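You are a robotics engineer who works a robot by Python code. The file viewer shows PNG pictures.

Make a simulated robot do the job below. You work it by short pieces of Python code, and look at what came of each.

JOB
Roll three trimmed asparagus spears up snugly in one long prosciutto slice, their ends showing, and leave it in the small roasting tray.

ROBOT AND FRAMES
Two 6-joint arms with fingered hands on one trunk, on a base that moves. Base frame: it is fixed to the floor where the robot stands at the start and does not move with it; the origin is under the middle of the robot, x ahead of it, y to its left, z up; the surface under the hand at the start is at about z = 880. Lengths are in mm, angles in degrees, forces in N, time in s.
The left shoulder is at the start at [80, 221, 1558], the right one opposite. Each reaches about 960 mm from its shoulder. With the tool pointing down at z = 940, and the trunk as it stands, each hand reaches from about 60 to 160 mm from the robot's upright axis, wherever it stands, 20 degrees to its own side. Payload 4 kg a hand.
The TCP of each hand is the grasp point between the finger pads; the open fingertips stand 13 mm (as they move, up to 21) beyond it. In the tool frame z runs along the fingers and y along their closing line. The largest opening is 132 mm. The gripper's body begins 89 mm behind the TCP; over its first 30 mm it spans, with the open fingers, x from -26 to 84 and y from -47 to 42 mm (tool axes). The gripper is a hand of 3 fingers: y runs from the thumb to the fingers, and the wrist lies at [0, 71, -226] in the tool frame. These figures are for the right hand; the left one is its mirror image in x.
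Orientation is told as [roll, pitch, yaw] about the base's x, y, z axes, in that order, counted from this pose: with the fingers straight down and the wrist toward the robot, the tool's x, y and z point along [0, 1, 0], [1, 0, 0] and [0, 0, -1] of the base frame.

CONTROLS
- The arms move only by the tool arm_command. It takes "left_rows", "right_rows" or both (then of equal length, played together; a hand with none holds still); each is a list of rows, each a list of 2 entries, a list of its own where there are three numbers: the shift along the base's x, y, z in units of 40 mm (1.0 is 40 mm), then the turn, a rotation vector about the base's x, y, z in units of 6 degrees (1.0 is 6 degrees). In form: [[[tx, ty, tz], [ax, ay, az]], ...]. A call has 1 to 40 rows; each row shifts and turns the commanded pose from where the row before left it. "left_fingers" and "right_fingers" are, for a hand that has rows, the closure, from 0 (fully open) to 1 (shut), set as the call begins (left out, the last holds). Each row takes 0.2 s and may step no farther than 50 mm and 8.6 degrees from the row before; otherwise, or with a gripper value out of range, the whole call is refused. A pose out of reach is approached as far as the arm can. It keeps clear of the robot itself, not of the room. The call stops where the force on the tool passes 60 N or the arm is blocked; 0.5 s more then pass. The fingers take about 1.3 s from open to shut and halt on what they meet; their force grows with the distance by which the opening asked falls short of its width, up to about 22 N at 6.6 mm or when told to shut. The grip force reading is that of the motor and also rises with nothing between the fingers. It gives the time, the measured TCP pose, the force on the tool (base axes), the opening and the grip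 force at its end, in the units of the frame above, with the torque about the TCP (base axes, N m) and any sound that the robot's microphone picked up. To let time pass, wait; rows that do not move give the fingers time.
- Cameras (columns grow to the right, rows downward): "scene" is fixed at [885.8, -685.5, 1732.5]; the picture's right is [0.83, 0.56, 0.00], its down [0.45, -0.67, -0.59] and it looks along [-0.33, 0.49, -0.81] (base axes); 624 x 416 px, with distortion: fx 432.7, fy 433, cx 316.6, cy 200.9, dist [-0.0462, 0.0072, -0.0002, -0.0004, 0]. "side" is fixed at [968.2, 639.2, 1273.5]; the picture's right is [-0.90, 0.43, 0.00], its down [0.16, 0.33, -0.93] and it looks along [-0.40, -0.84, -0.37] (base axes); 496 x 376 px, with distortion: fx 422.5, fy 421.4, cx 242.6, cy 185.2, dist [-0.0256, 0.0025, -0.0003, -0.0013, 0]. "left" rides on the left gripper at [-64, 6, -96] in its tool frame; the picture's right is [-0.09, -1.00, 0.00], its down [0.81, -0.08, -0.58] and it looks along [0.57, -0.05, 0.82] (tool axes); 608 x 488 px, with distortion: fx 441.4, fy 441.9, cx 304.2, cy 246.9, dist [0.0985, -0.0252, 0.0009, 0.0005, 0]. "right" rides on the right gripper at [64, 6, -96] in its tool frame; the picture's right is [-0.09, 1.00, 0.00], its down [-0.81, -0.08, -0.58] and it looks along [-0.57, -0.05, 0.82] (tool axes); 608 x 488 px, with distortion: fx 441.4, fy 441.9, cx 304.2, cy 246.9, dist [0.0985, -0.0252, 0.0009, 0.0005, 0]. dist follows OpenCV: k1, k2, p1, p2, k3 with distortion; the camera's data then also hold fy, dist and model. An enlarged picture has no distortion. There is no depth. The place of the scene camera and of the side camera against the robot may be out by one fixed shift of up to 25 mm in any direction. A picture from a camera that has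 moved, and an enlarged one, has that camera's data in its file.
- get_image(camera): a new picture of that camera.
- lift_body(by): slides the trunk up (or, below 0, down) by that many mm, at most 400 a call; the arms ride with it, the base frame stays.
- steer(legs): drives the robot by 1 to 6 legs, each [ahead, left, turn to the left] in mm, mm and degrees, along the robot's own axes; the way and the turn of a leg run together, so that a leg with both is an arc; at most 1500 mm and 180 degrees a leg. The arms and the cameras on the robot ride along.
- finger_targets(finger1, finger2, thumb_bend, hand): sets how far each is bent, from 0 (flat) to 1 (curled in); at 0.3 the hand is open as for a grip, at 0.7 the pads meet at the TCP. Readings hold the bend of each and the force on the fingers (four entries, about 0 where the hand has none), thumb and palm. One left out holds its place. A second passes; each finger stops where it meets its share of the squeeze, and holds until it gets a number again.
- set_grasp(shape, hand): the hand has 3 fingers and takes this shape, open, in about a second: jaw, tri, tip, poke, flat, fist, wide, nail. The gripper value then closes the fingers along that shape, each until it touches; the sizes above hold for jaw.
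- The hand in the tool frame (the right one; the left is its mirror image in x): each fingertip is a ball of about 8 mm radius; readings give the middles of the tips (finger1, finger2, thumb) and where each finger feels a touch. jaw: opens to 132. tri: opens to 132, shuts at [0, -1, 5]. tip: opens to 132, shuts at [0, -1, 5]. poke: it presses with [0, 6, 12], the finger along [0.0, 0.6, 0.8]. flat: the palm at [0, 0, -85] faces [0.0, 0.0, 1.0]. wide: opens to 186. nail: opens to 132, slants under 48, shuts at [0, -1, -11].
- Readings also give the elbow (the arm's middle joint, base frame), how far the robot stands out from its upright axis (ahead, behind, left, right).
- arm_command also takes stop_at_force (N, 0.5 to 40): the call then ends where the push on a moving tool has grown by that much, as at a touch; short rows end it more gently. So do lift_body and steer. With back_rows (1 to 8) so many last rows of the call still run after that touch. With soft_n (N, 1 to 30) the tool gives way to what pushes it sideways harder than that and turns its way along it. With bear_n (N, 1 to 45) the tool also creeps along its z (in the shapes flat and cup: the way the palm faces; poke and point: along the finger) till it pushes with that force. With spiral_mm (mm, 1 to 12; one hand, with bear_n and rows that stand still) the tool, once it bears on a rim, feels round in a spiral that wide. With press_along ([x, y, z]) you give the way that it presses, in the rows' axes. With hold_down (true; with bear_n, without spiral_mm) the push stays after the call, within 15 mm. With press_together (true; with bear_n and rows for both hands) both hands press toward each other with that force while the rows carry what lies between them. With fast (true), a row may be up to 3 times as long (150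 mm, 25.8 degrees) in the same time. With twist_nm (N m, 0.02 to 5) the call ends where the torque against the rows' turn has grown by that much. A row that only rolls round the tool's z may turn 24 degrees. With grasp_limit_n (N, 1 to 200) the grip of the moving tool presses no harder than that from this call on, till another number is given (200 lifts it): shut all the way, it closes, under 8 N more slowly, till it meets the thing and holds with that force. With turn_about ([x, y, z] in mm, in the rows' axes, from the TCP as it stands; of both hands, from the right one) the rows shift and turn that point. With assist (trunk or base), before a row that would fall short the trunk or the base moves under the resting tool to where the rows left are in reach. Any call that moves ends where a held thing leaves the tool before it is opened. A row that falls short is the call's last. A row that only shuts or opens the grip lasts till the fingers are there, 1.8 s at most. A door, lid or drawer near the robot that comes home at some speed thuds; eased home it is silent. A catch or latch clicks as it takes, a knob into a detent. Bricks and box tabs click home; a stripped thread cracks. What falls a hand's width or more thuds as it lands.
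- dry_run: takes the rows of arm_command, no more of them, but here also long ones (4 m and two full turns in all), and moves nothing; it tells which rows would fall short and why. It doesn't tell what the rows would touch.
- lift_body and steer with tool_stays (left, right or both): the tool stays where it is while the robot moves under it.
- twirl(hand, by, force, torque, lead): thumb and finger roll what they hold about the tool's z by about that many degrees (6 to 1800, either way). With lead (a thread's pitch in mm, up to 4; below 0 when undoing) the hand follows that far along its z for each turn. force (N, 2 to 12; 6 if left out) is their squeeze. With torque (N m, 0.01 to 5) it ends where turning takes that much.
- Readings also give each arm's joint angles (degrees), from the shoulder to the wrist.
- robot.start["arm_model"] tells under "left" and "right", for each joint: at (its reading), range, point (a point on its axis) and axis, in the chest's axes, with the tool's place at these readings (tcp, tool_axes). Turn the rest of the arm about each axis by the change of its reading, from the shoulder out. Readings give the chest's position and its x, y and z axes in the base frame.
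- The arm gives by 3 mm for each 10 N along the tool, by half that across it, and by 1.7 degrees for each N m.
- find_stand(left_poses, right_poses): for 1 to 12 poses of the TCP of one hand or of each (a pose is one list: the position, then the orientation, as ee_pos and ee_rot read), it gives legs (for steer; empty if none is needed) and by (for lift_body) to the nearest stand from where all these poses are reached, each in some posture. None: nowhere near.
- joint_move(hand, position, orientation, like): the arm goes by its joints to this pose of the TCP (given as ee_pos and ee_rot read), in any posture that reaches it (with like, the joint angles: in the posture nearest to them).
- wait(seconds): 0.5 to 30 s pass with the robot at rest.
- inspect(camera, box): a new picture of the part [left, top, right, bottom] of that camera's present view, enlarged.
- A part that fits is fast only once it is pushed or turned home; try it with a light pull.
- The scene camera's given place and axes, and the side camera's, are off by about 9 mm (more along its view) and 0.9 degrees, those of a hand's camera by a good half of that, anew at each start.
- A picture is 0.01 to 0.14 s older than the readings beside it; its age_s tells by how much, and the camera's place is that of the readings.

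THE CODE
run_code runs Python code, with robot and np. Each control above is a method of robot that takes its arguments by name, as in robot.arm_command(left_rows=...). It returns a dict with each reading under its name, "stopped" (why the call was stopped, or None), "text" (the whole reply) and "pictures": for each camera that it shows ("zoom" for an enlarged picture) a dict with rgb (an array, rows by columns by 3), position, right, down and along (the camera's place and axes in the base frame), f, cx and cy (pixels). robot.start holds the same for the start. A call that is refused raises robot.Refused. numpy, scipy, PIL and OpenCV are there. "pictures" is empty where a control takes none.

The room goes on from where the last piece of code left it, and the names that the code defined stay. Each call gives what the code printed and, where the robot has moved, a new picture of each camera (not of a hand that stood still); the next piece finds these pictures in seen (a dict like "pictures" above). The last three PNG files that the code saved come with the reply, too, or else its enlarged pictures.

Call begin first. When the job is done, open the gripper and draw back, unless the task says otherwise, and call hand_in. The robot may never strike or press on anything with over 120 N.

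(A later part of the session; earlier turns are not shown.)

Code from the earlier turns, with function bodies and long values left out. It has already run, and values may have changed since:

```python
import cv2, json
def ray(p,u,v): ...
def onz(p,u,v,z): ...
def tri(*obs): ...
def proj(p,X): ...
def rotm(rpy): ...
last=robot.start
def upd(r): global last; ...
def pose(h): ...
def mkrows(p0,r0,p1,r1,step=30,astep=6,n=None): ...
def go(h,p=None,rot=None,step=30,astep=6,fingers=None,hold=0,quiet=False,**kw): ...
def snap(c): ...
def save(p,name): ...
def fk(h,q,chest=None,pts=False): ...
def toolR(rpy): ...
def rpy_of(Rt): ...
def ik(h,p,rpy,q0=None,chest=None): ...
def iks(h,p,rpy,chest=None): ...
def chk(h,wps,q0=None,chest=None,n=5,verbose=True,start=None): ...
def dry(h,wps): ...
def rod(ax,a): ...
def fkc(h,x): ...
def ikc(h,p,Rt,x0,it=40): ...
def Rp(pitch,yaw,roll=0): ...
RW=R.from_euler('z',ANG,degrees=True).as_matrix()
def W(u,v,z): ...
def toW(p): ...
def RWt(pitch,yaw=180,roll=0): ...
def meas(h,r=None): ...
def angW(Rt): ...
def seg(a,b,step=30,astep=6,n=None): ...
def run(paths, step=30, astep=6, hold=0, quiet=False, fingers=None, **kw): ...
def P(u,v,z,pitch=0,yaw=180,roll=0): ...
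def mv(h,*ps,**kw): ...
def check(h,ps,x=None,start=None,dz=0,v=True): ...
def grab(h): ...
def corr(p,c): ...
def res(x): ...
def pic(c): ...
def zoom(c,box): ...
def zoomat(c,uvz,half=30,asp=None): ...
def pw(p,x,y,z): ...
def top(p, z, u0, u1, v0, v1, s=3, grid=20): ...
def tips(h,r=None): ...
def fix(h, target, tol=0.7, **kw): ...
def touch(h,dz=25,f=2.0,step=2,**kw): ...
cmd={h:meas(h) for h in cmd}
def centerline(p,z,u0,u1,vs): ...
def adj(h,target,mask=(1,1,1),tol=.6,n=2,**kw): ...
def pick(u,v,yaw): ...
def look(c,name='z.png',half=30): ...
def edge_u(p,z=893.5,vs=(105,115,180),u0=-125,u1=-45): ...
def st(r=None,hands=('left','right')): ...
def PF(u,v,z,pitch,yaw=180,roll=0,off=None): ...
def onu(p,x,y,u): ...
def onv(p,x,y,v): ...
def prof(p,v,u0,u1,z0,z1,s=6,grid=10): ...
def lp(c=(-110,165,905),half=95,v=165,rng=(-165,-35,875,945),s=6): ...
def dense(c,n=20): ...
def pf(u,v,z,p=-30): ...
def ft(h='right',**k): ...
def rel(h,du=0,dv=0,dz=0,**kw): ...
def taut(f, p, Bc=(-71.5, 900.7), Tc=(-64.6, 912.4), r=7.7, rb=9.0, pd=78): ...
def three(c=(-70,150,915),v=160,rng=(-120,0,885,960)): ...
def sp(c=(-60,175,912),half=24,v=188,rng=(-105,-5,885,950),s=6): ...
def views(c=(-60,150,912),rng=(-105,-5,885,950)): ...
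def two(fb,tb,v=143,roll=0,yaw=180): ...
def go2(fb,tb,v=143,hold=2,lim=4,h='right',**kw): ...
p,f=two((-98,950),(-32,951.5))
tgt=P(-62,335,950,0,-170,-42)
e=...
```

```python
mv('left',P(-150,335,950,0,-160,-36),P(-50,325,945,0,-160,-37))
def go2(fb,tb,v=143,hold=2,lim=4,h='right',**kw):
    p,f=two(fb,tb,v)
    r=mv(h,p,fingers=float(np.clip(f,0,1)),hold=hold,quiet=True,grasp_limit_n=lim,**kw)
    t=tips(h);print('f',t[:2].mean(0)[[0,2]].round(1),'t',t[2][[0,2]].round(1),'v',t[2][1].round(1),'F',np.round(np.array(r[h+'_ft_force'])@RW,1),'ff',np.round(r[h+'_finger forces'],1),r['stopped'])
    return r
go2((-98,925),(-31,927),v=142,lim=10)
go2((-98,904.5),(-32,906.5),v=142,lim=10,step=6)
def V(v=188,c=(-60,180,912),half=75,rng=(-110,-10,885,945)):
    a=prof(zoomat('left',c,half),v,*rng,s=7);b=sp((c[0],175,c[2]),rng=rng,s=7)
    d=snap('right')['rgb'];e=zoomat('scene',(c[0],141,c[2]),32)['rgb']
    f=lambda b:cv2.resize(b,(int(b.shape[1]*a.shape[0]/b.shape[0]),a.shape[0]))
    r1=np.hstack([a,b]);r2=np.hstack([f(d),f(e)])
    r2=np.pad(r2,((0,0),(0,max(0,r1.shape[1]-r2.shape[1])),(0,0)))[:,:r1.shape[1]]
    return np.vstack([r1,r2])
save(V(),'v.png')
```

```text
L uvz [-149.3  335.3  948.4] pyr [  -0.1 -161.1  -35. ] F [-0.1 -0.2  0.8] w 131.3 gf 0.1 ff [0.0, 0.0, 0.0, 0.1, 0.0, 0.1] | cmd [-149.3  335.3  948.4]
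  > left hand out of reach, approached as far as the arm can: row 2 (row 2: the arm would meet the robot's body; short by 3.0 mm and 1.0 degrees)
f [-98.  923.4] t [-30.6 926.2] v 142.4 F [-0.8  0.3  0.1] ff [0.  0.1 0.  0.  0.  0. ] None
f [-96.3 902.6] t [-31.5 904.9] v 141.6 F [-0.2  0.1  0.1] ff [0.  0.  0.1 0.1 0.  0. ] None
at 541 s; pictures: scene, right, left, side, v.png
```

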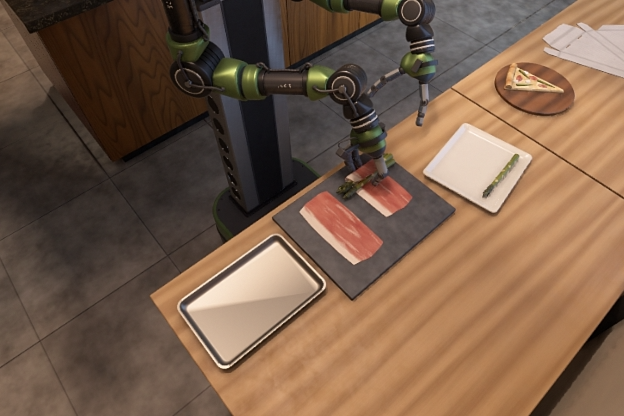

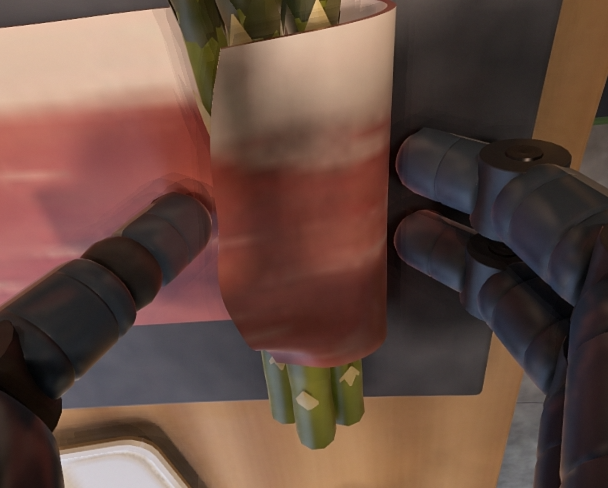

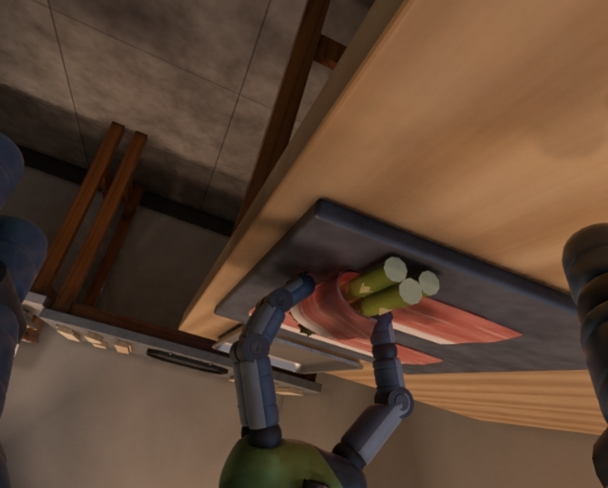

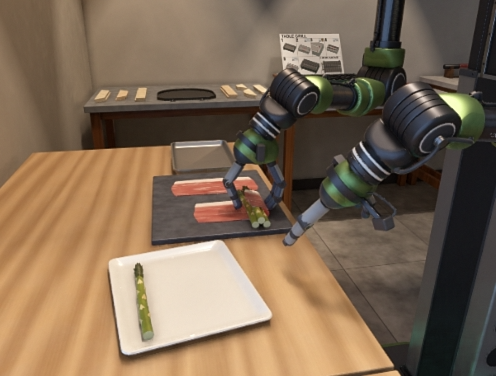

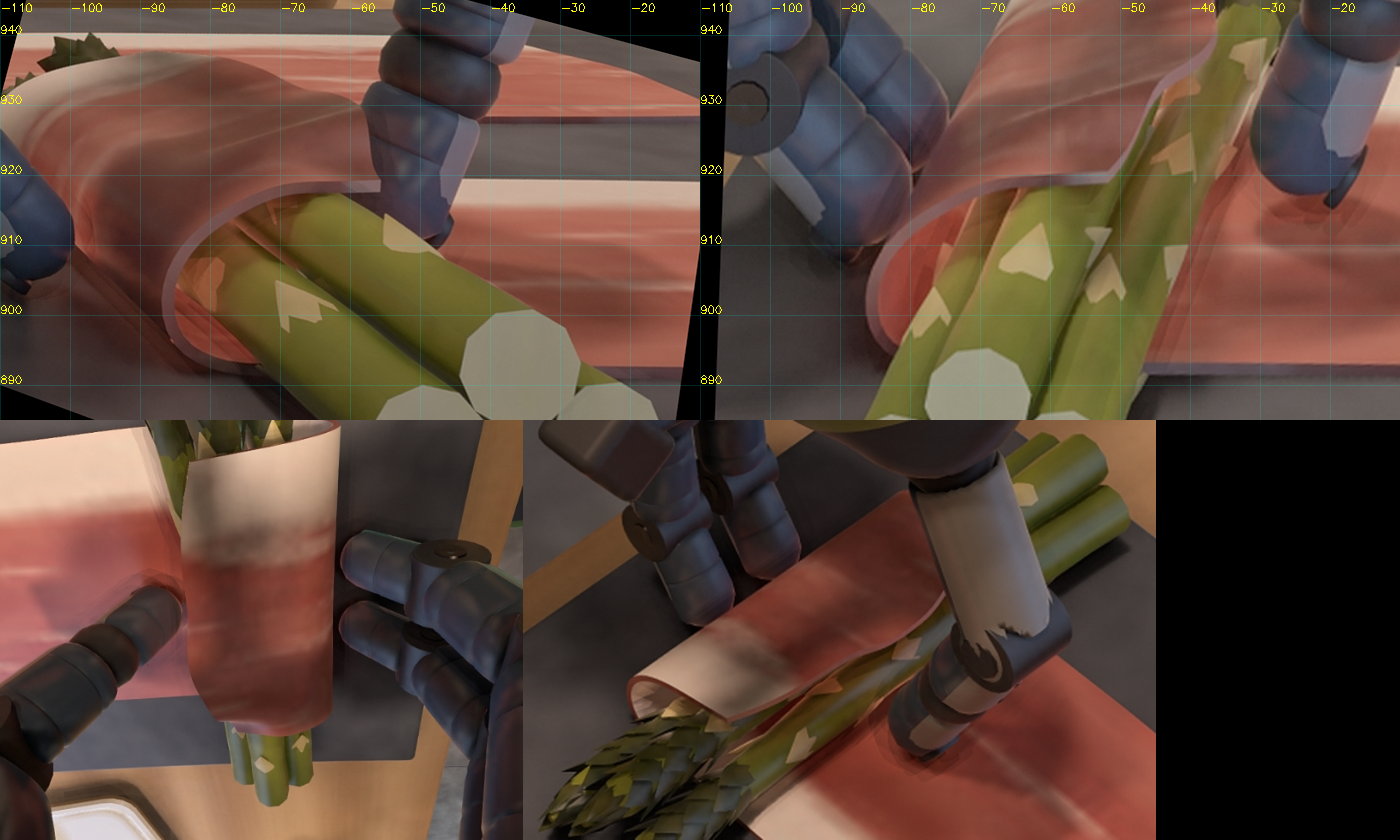

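```python
mv('left',P(-140,330,950,0,-160,-31),P(-48,325,942,0,-160,-33),hold=1)
go2((-94,905.5),(-34.5,907),v=142,hold=3)
go2((-90,906.5),(-35,907),v=142,hold=3)
go2((-86,908.5),(-35,907),v=142,hold=3)
save(V(),'v.png')
```

```text
L uvz [-48.5 325.9 943. ] pyr [   0.4 -160.   -33.1] F [ 0.1 -0.2 -0.1] w 131.3 gf 0.0 ff [0.1, 0.0, 0.1, 0.1, 0.1, 0.0] | cmd [-48. 325. 942.]
f [-93.5 903.4] t [-34.3 905.2] v 142.8 F [ 0.   1.  -0.1] ff [0.  0.  0.1 0.  0.9 0. ] None
f [-88.7 904.1] t [-33.8 906.2] v 142.9 F [-1.   0.5  0.4] ff [0.1 0.  0.1 0.1 0.3 0. ] None
f [-80.8 906.5] t [-34.  906.2] v 143.9 F [ 0.3 -0.2 -0.1] ff [0.1 0.1 0.  0.1 0.4 0. ] None
at 546 s; pictures: scene, right, left, side, v.png
```

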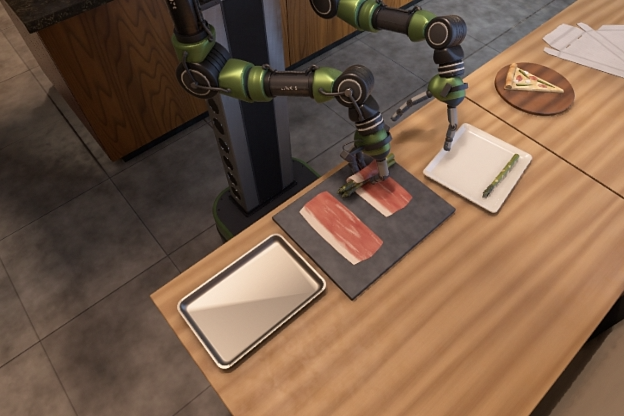

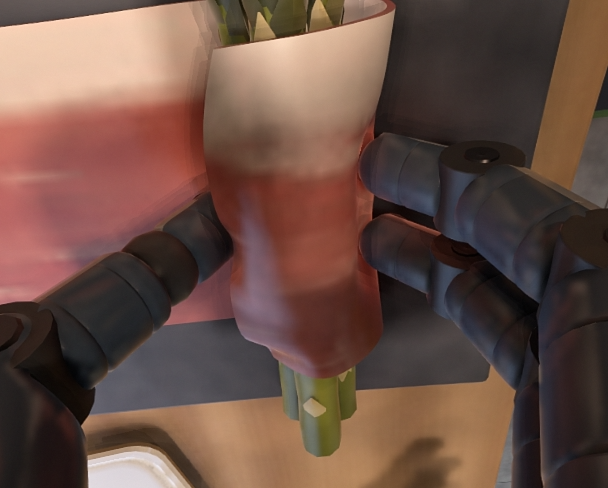

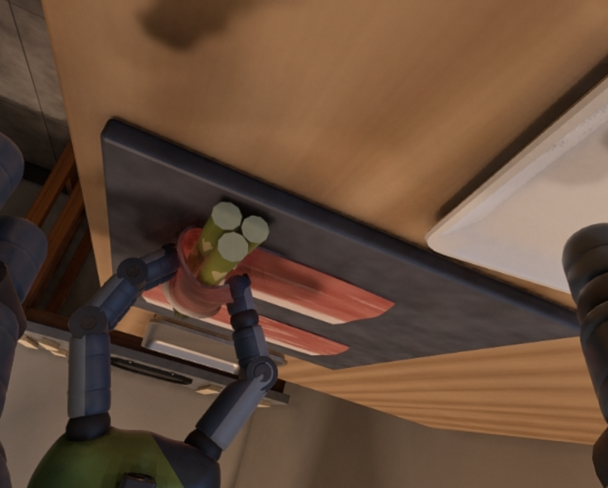

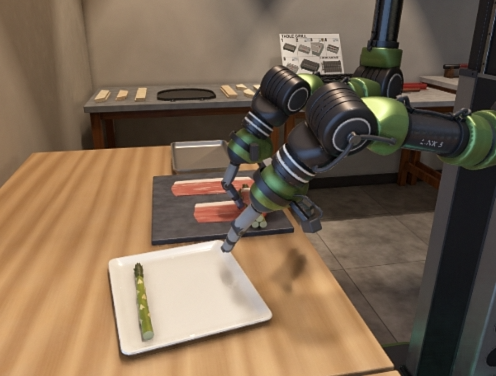

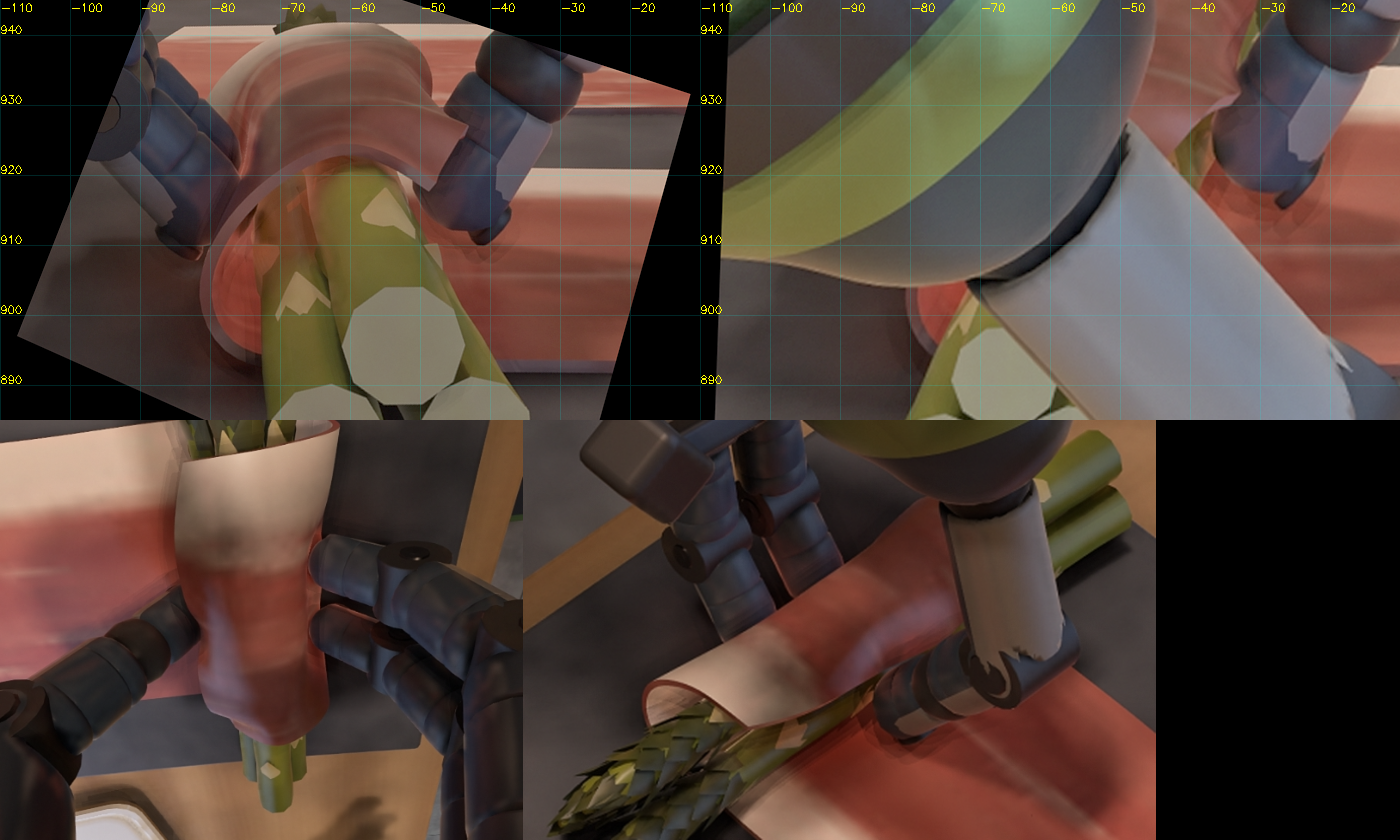

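```python
def V(v=188,c=(-55,190,910),half=85,rng=(-105,-5,885,940),vb=231):
    z=zoomat('left',c,half)
    a=prof(z,v,*rng,s=7);b=prof(z,vb,*rng,s=7)
    d=snap('right')['rgb'];e=zoomat('scene',(c[0],141,c[2]),32)['rgb']
    f=lambda b:cv2.resize(b,(int(b.shape[1]*450/b.shape[0]),450))
    r1=np.hstack([a,b]);r2=np.hstack([f(d),f(e)])
    r2=np.pad(r2,((0,0),(0,max(0,r1.shape[1]-r2.shape[1])),(0,0)))[:,:r1.shape[1]]
    return np.vstack([r1,r2])
upd(robot.wait(seconds=.5));print(tips('right'),last['right_bend'],last['right_width'])
save(V(half=100),'v.png')
```

```text
[[-80.  131.  906.4]
 [-79.3 156.  906.7]
 [-33.8 143.1 906.3]] [0.61, 0.61, 0.6] 30.9
at 547 s; pictures: scene, side, v.png
```

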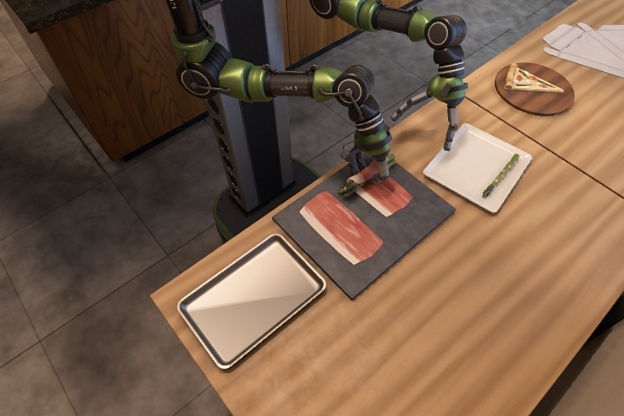

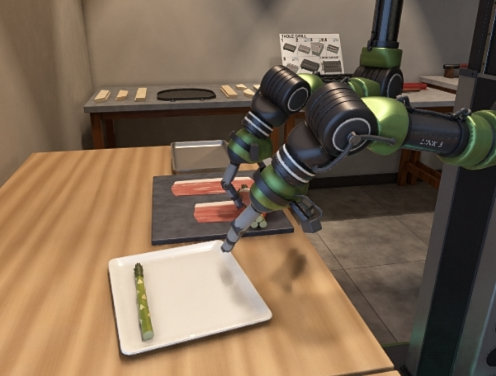

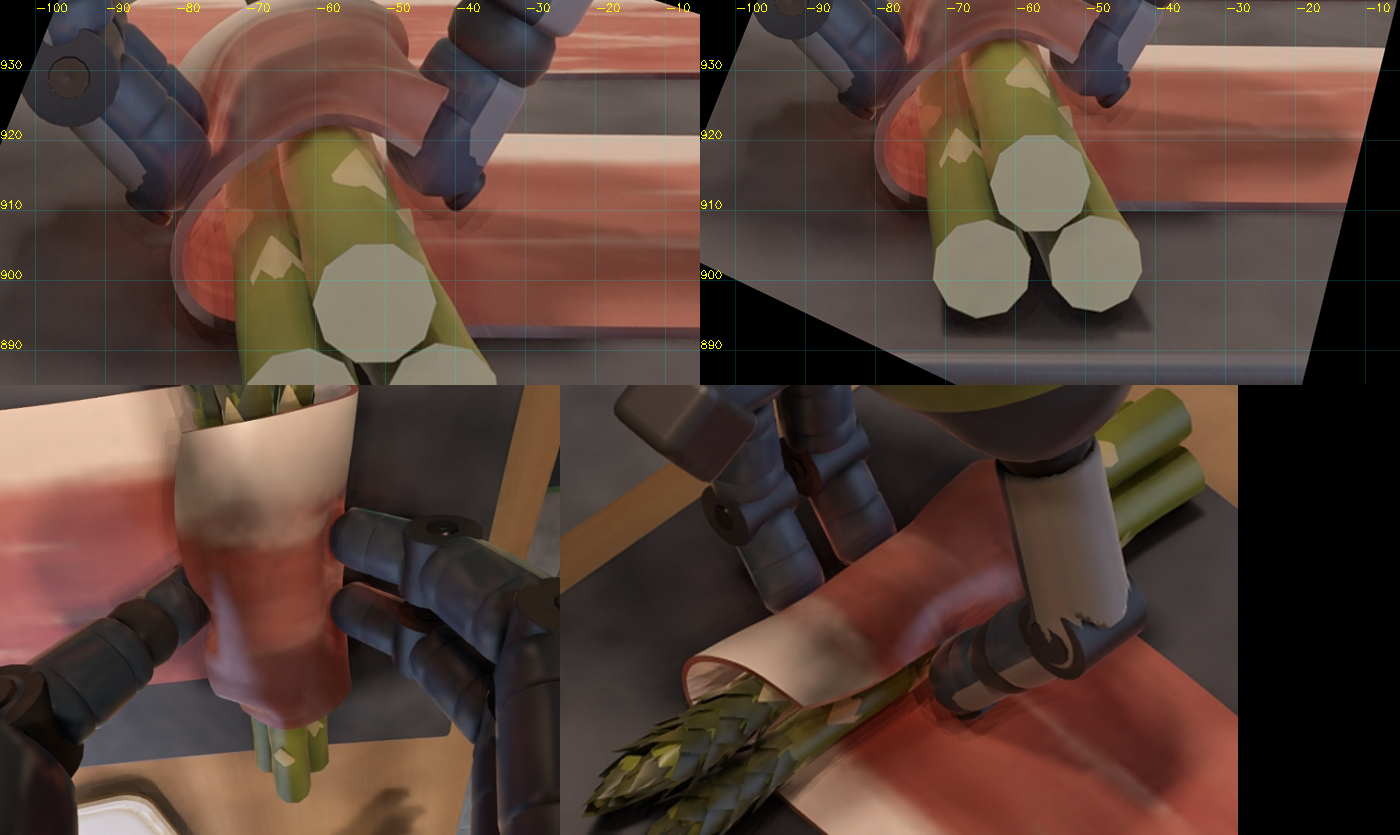

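```python
def S(h='right'):
    t=tips(h);r=last;print('f',t[:2].mean(0)[[0,2]].round(1),'t',t[2][[0,2]].round(1),'v',t[2][1].round(1),'F',np.round(np.array(r[h+'_ft_force'])@RW,1),'ff',np.round(r[h+'_finger forces'],1),'bend',r[h+'_bend'],r['stopped'])
ft(thumb_bend=.5);upd(robot.wait(seconds=.5));S()
print(last['right_fingertips'])
FS=np.array(last['right_fingertips'])[:2].mean(0)
t=tips('right');print(toW(meas('right')[0]))
def gf(u,z,p,v=143,hold=2,**kw):
    r=mv('right',pf(u,v,z,p),hold=hold,quiet=True,**kw);S();return r
gf(-78.5,910.5,-4,step=3,astep=3)
gf(-75.5,915,-9,step=3,astep=3)
save(V(half=100),'v.png')
```

```text
f [-79.7 906.3] t [-15.7 905.3] v 143.4 F [1.  0.4 0.6] ff [0.  0.1 0.  0.  0.1 0. ] bend [0.61, 0.62, 0.5] None
[[12.7, 22.6, 5.3], [-12.3, 22.0, 5.0], [0.3, -41.7, 4.3]]
[-57.3 143.8 910.8]
f [-76.4 909.2] t [-12.6 914.6] v 144.3 F [-0.3  0.   0.7] ff [0.1 0.1 0.  0.  0.1 0. ] bend [0.61, 0.62, 0.5] None
R uvz [-53.9 144.2 922.1] pyr [ -8.9 179.9  -0.1] F [ 0.5  0.7 -0.5] w 50.9 gf 0.0 ff [0.0, 0.0, 0.1, 0.0, 0.1, 0.1] | cmd [-53.9 144.2 922.1]
STOPPED stopped in row 5 (right hand): the held thing left the tool; the commanded pose is now the measured one
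f [-75.1 913.6] t [-12.  924.3] v 143.8 F [ 0.5  0.7 -0.5] ff [0.  0.  0.1 0.  0.1 0.1] bend [0.61, 0.62, 0.5] stopped in row 5 (right hand): the held thing left the tool; the commanded pose is now the measured one
at 553 s; pictures: scene, right, side, v.png
```

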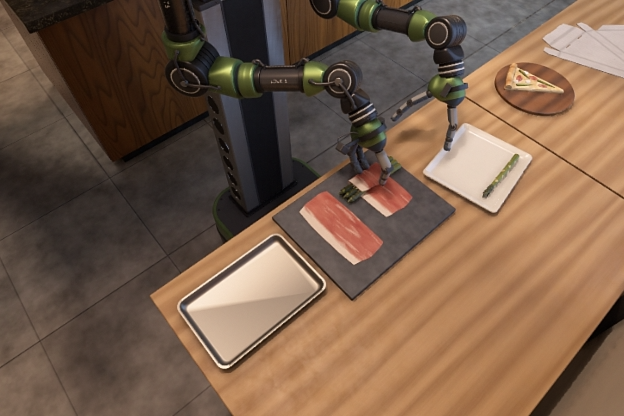

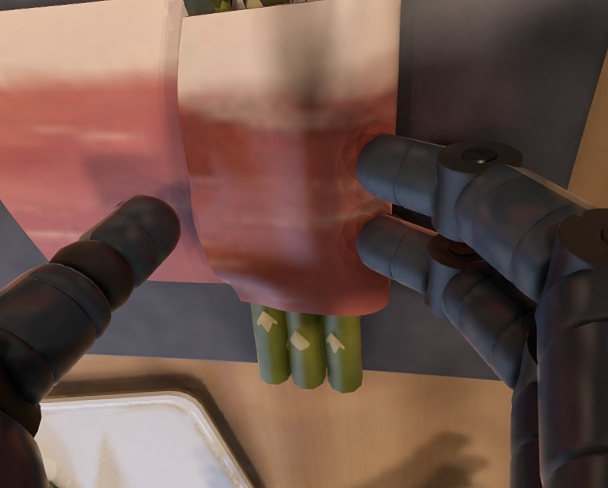

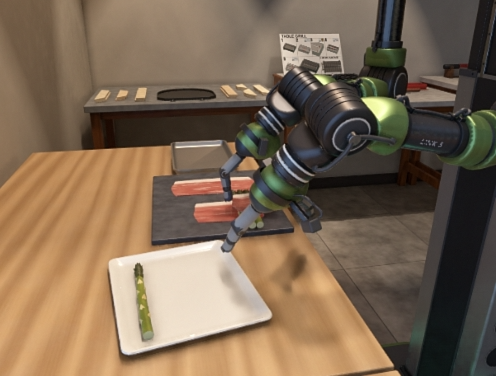

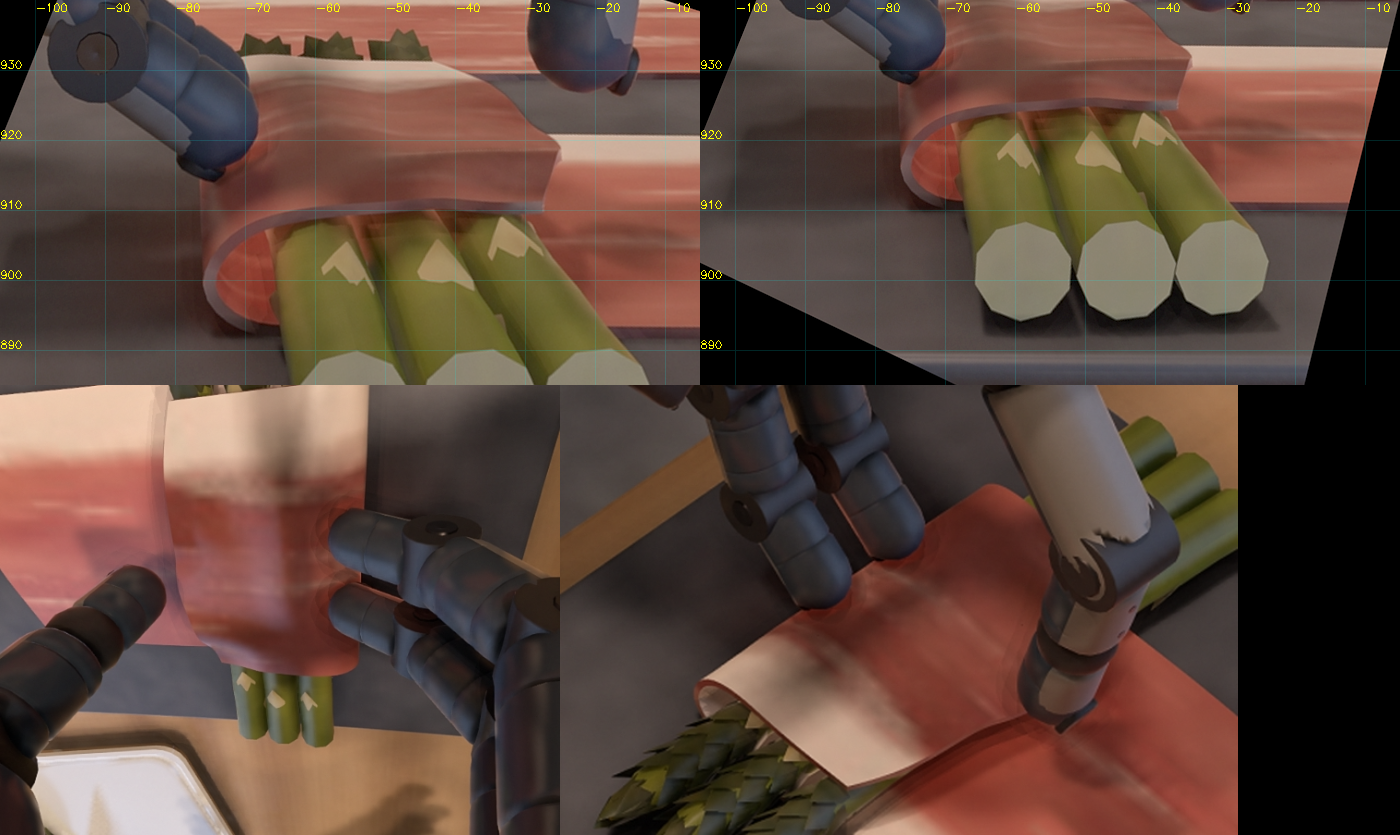

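```python
gf(-82,919,-9,step=5)
mv('right',P(-60,135,965,-5),P(-60,70,975,0,180,15),hold=1)
save(V(half=100),'v.png')
print(last['left_joint angles'])
q,e=check('left',[P(-48,300,975,0,-165,-20),P(-45,240,975,0,-175,-5),P(-45,210,960,0,180,0),P(-45,210,910,0,180,0),P(-62,210,908,0,180,0)])
```

```text
f [-80.7 919.3] t [-17.6 930.2] v 143.4 F [-0.2  0.1  0.5] ff [0.1 0.  0.  0.  0.  0. ] bend [0.61, 0.62, 0.5] None
R uvz [-59.4  69.2 972.4] pyr [   0.3 -179.8   15.1] F [-0.3  0.1  0.5] w 50.8 gf 0.0 ff [0.0, 0.0, 0.0, 0.0, 0.0, 0.0] | cmd [-60.  70. 975.]
[7.1, -10.6, 0.0, 112.7, 19.5, -66.8, -158.0]
left [-48. 300. 975.] [   0. -165.  -20.] q [  -5.4   -9.2  119.1    2.8  -71.  -152.6] err 0.2
left [-45. 240. 975.] [   0. -175.   -5.] q [ -23.5   -4.7  115.8  -14.8  -74.2 -150.4] err 0.0
left [-45. 210. 960.] [  0. 180.  -0.] q [ -29.9   -2.3  110.8  -19.5  -73.5 -150.4] err 0.0
left [-45. 210. 910.] [  0. 180.  -0.] q [ -29.9   -3.4  103.5  -20.6  -65.7 -147.4] err 0.1
left [-62. 210. 908.] [  0. 180.  -0.] q [ -31.3   -5.6  105.5  -21.4  -65.9 -145.8] err 0.0
at 555 s; pictures: scene, right, side, v.png
```

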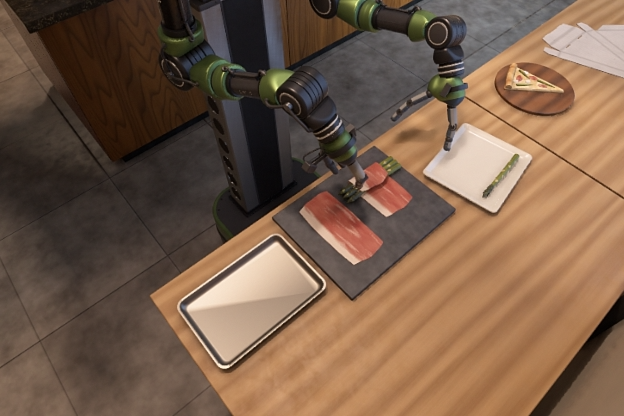

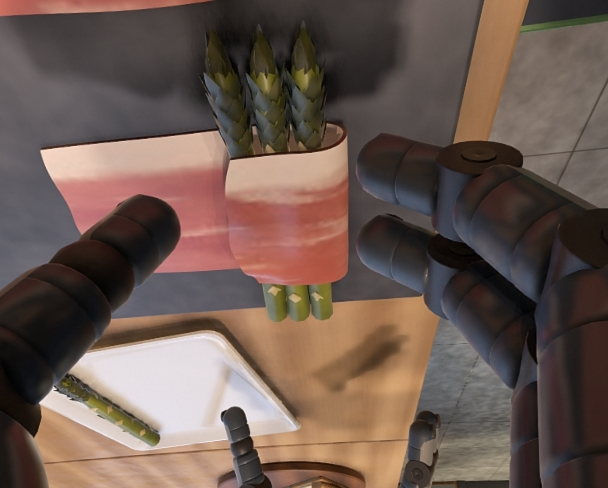

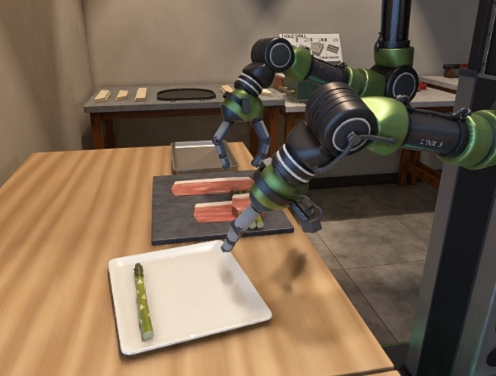

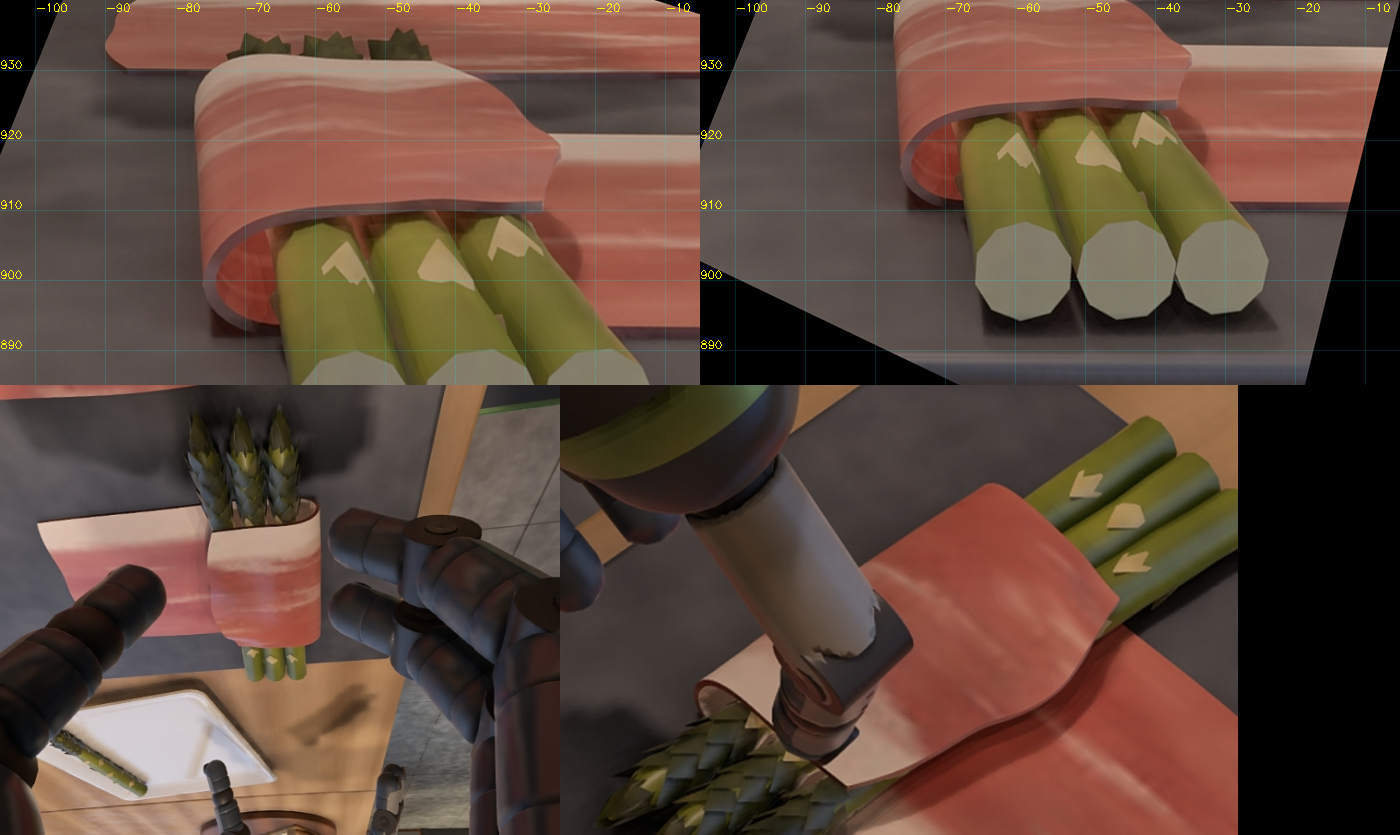

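```python
mv('right',P(-50,40,985,0,180,15),quiet=True)
p,f=two((-80,960),(-10,960),v=210)
mv('left',P(-48,300,975,0,-165,-20),P(-45,240,975,0,-175,-5),p,fingers=f,hold=6,grasp_limit_n=10)
print(tips('left'))
a=top(snap('left'),905,-100,70,40,250,s=4,grid=10);b=top(snap('right'),905,-100,70,40,250,s=4,grid=10)
save(np.hstack([a,b]),'t.png')
```

```text
L uvz [-46.7 207.6 965.8] pyr [  0.6 180.   -0. ] F [ 0.8 -0.1 -0.4] w 53.0 gf 0.0 ff [0.1, 0.0, 0.1, 0.0, 0.1, 0.0] | cmd [-45.5 210.  965. ]
[[-82.2 218.8 961.2]
 [-80.9 195.8 960.8]
 [-10.7 207.3 961.5]]
at 559 s; pictures: scene, right, left, side, t.png
```

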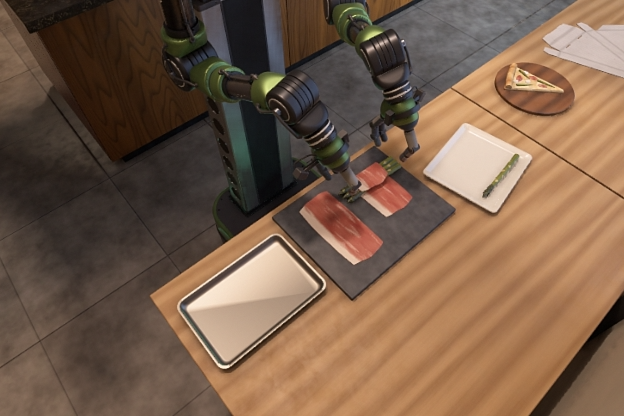

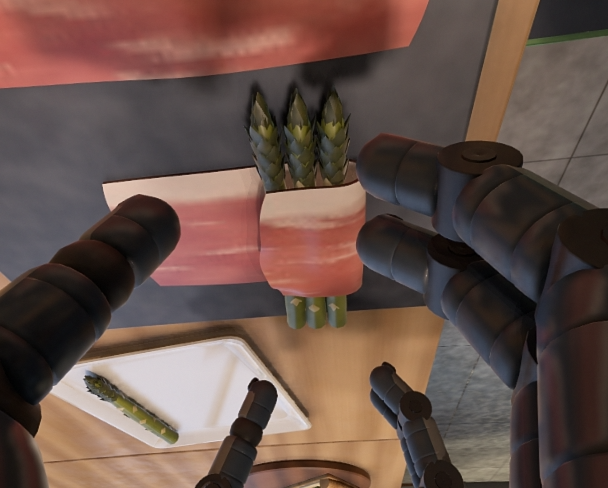

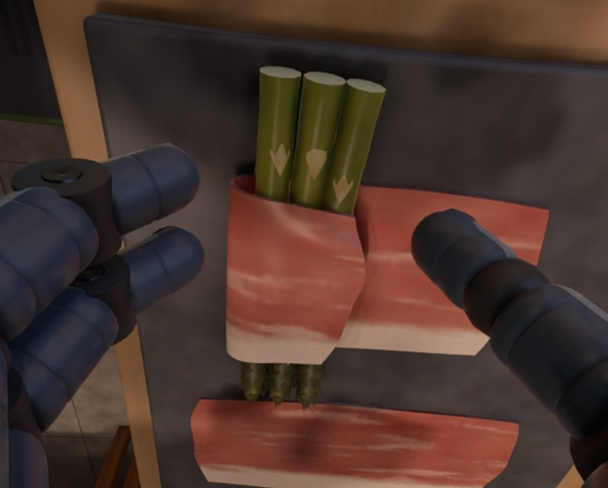

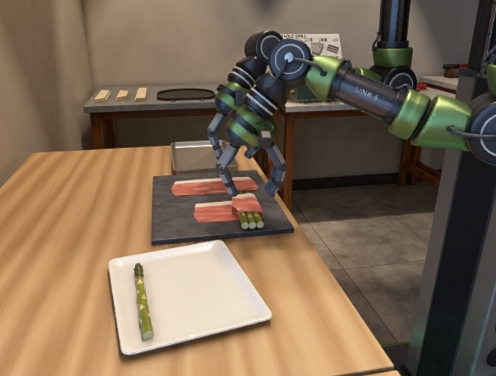

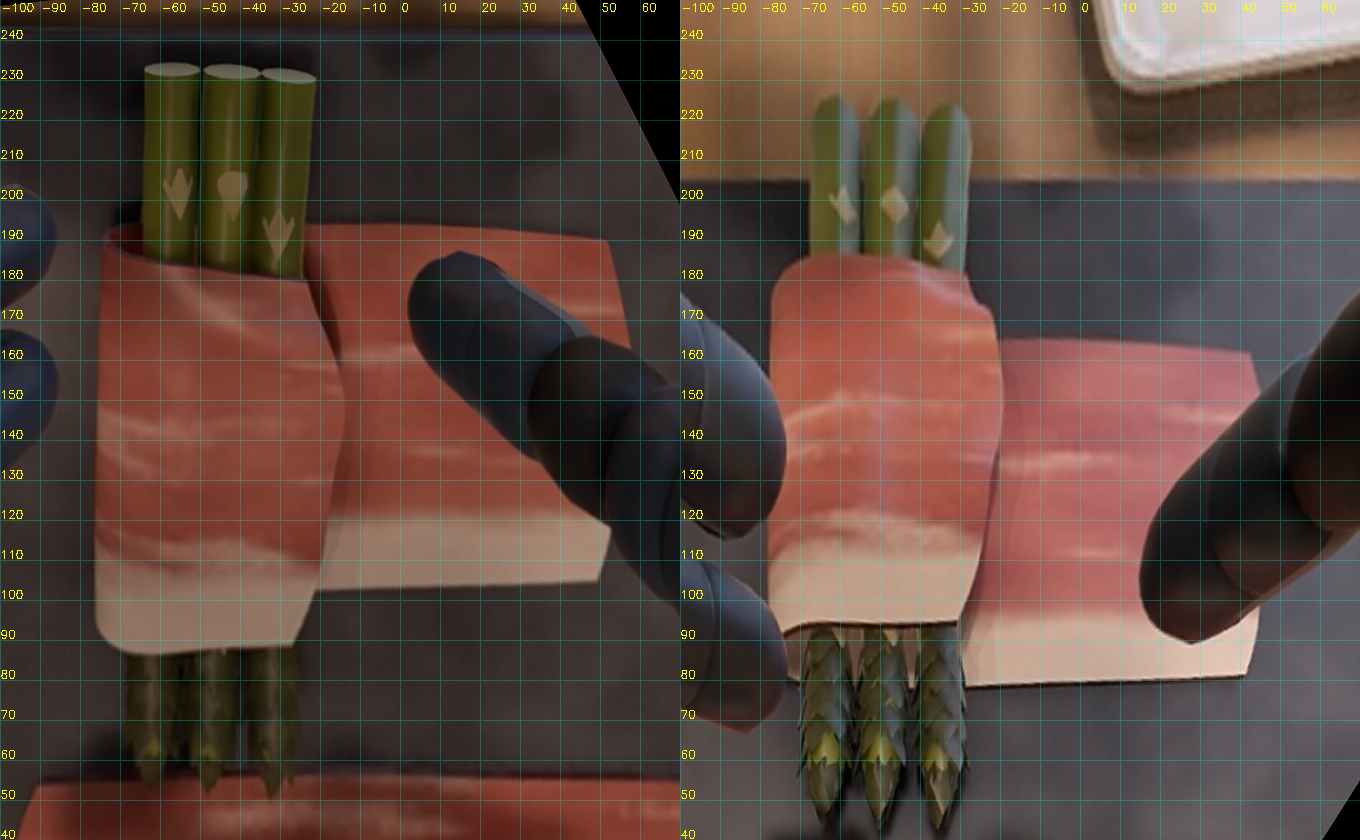

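```python
go2((-78,925),(-13,925),v=212,h='left',lim=10,hold=4)
p,f=two((-78,908.5),(-13,908.5),v=212)
mv('left',p,step=6,hold=2,quiet=True);adj('left',p);S('left')
mv('left',cmd['left'],fingers=.73,hold=10,grasp_limit_n=3,quiet=True);S('left');print(last['left_width'],last['left_finger_force'])
def V2(c=(-55,231,906),rng=(-105,-5,885,935)):
    a=prof(zoomat('side',c,28),231,*rng,s=7);b=prof(zoomat('right',(c[0],80,c[2]),130),93,*rng,s=7)
    d=snap('left')['rgb'];e=zoomat('scene',(c[0],141,c[2]),36)['rgb']
    f=lambda b:cv2.resize(b,(int(b.shape[1]*450/b.shape[0]),450))
    r1=np.hstack([a,b]);r2=np.hstack([f(d),f(e)])
    r2=np.pad(r2,((0,0),(0,max(0,r1.shape[1]-r2.shape[1])),(0,0)))[:,:r1.shape[1]]
    return np.vstack([r1,r2])
save(V2(),'v.png')
```

```text
f [-78.2 927.8] t [-13.9 927.7] v 210.0 F [-0.4  0.1  0. ] ff [0. 0. 0. 0. 0. 0.] None
f [-76.8 908.6] t [-12.5 908.5] v 212.2 F [0.9 0.8 0.3] ff [0.  0.  0.1 0.  0.  0. ] bend [0.55, 0.56, 0.55] None
f [-71.1 908.5] t [-18.2 908.3] v 212.4 F [ 0.4 -0.4  1.2] ff [0.1 0.5 0.  0.  0.8 0. ] bend [0.59, 0.59, 0.6] None
34.2 0.0
at 566 s; pictures: scene, left, side, v.png
```

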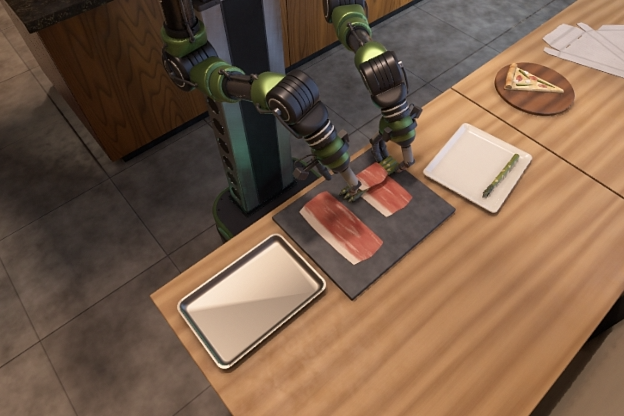

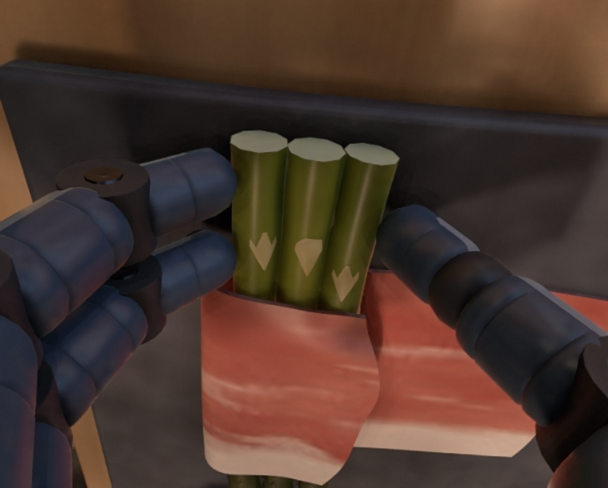

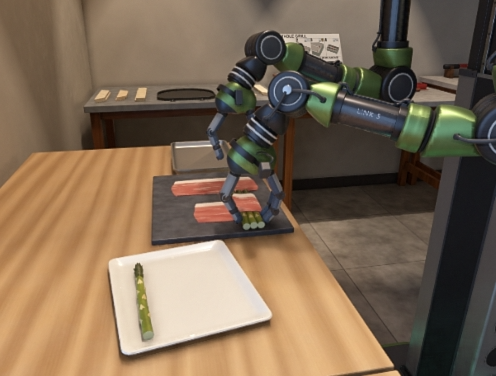

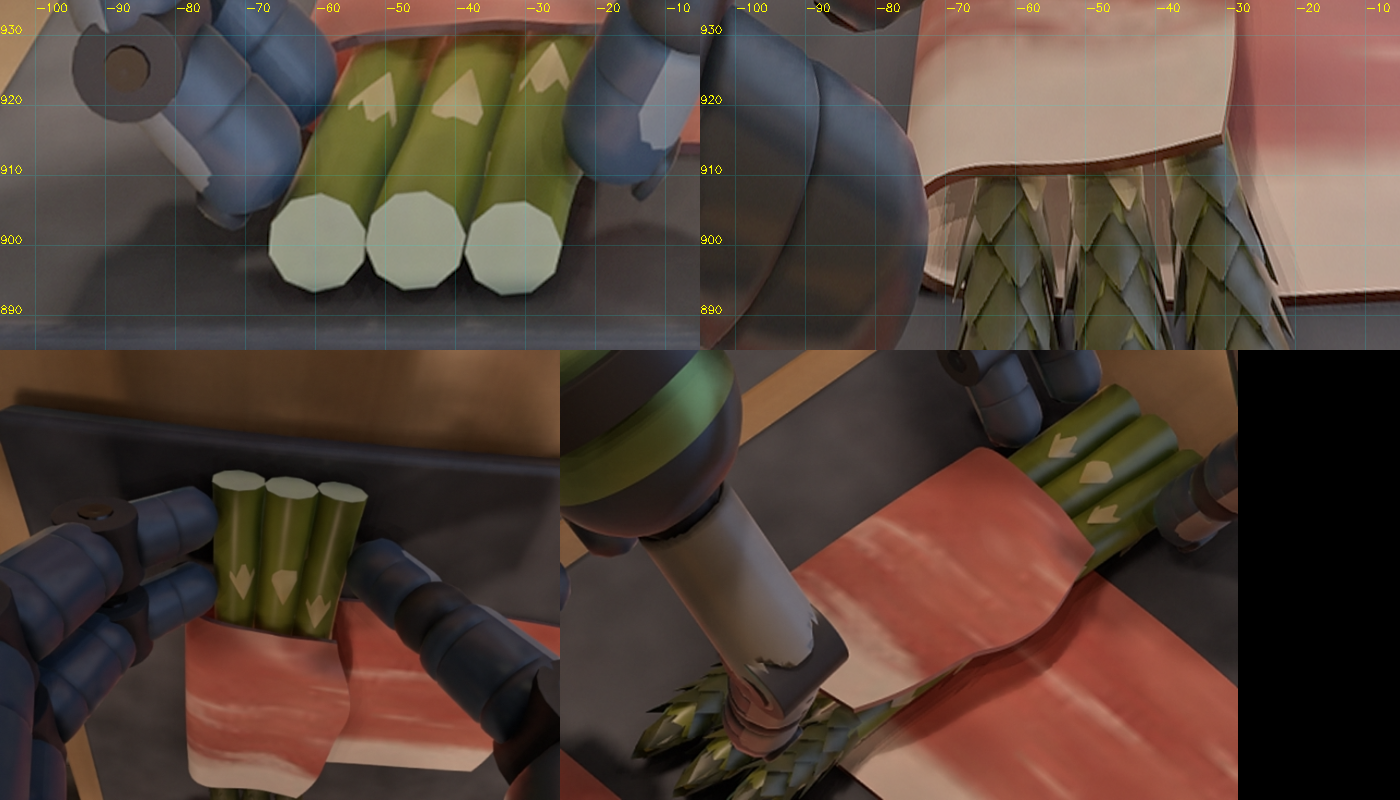

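```python
c0=cmd['left']
r=mv('left',(c0[0]+np.array([0,0,-1.]),c0[1]),fingers=.80,hold=3,grasp_limit_n=3,quiet=True);S('left');print(last['left_width'],last['left_finger_force'])
r=mv('left',(c0[0]+np.array([0,0,-5.]),c0[1]),step=1,hold=3,quiet=True);S('left');print(last['left_width'],last['left_finger_force'])
save(V2(),'v.png')
```

```text
f [-69.1 908.8] t [-19.7 909.6] v 211.9 F [-1.2 -1.7  1.4] ff [0.5 1.4 0.  0.  1.8 0. ] bend [0.6, 0.6, 0.59] None
34.2 3.2
f [-69.4 907.2] t [-21.6 908.1] v 210.3 F [0.5 1.6 8.8] ff [2.2 3.1 0.  0.  6.  0. ] bend [0.61, 0.61, 0.6] None
33.6 2.8
at 569 s; pictures: scene, side, v.png
```

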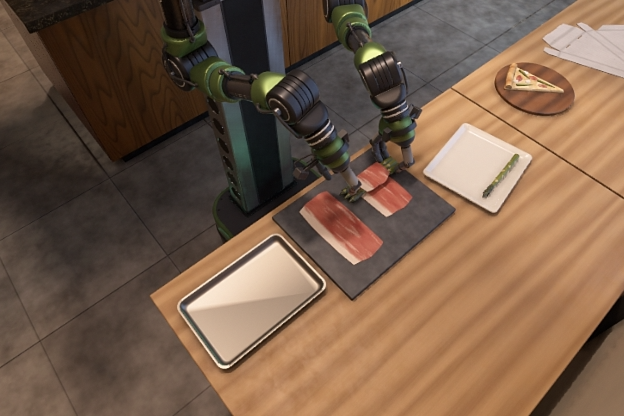

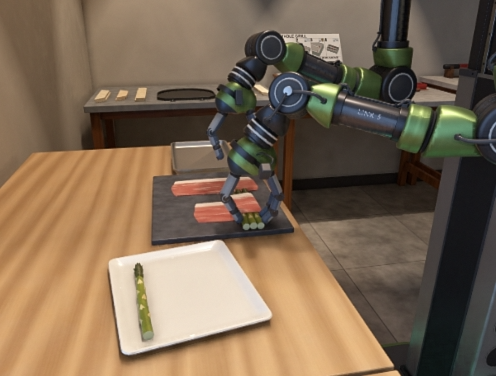

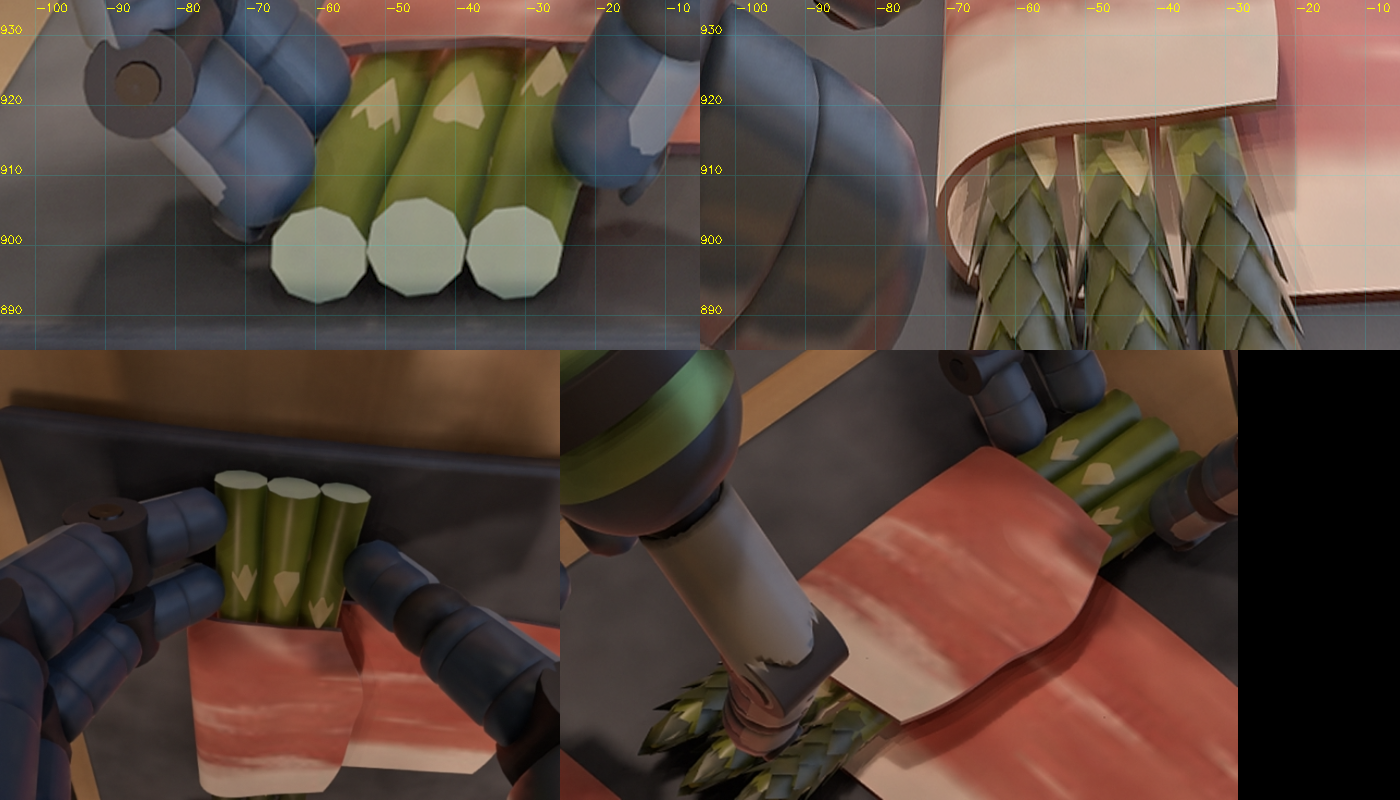

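```python
mv('left',(c0[0]+np.array([0,0,0.]),c0[1]),step=2,hold=1,quiet=True);S('left')
go2((-78,908.5),(-13,908.5),v=212,h='left',lim=10,hold=4)
p,f=two((-78,903),(-13,903),v=212)
mv('left',p,step=2,hold=2,quiet=True,stop_at_force=3);S('left')
save(V2(),'v.png')
b=top(zoomat('right',(-48,80,905),170),905,-90,-10,40,120,s=8,grid=10)
save(b,'t.png')
```

```text
f [-68.5 909.4] t [-21.1 910.2] v 212.3 F [0.4 0.2 1.9] ff [1.  1.5 0.1 0.  2.4 0. ] bend [0.61, 0.61, 0.6] None
f [-77.3 909.4] t [-12.3 909.8] v 212.5 F [-0.8 -1.  -0.2] ff [0.1 0.  0.  0.1 0.  0. ] None
f [-78.6 904.8] t [-13.6 905.2] v 212.0 F [-0.6 -0.6  0.3] ff [0.  0.1 0.1 0.  0.  0. ] bend [0.56, 0.56, 0.56] None
at 576 s; pictures: scene, left, side, v.png, t.png
```

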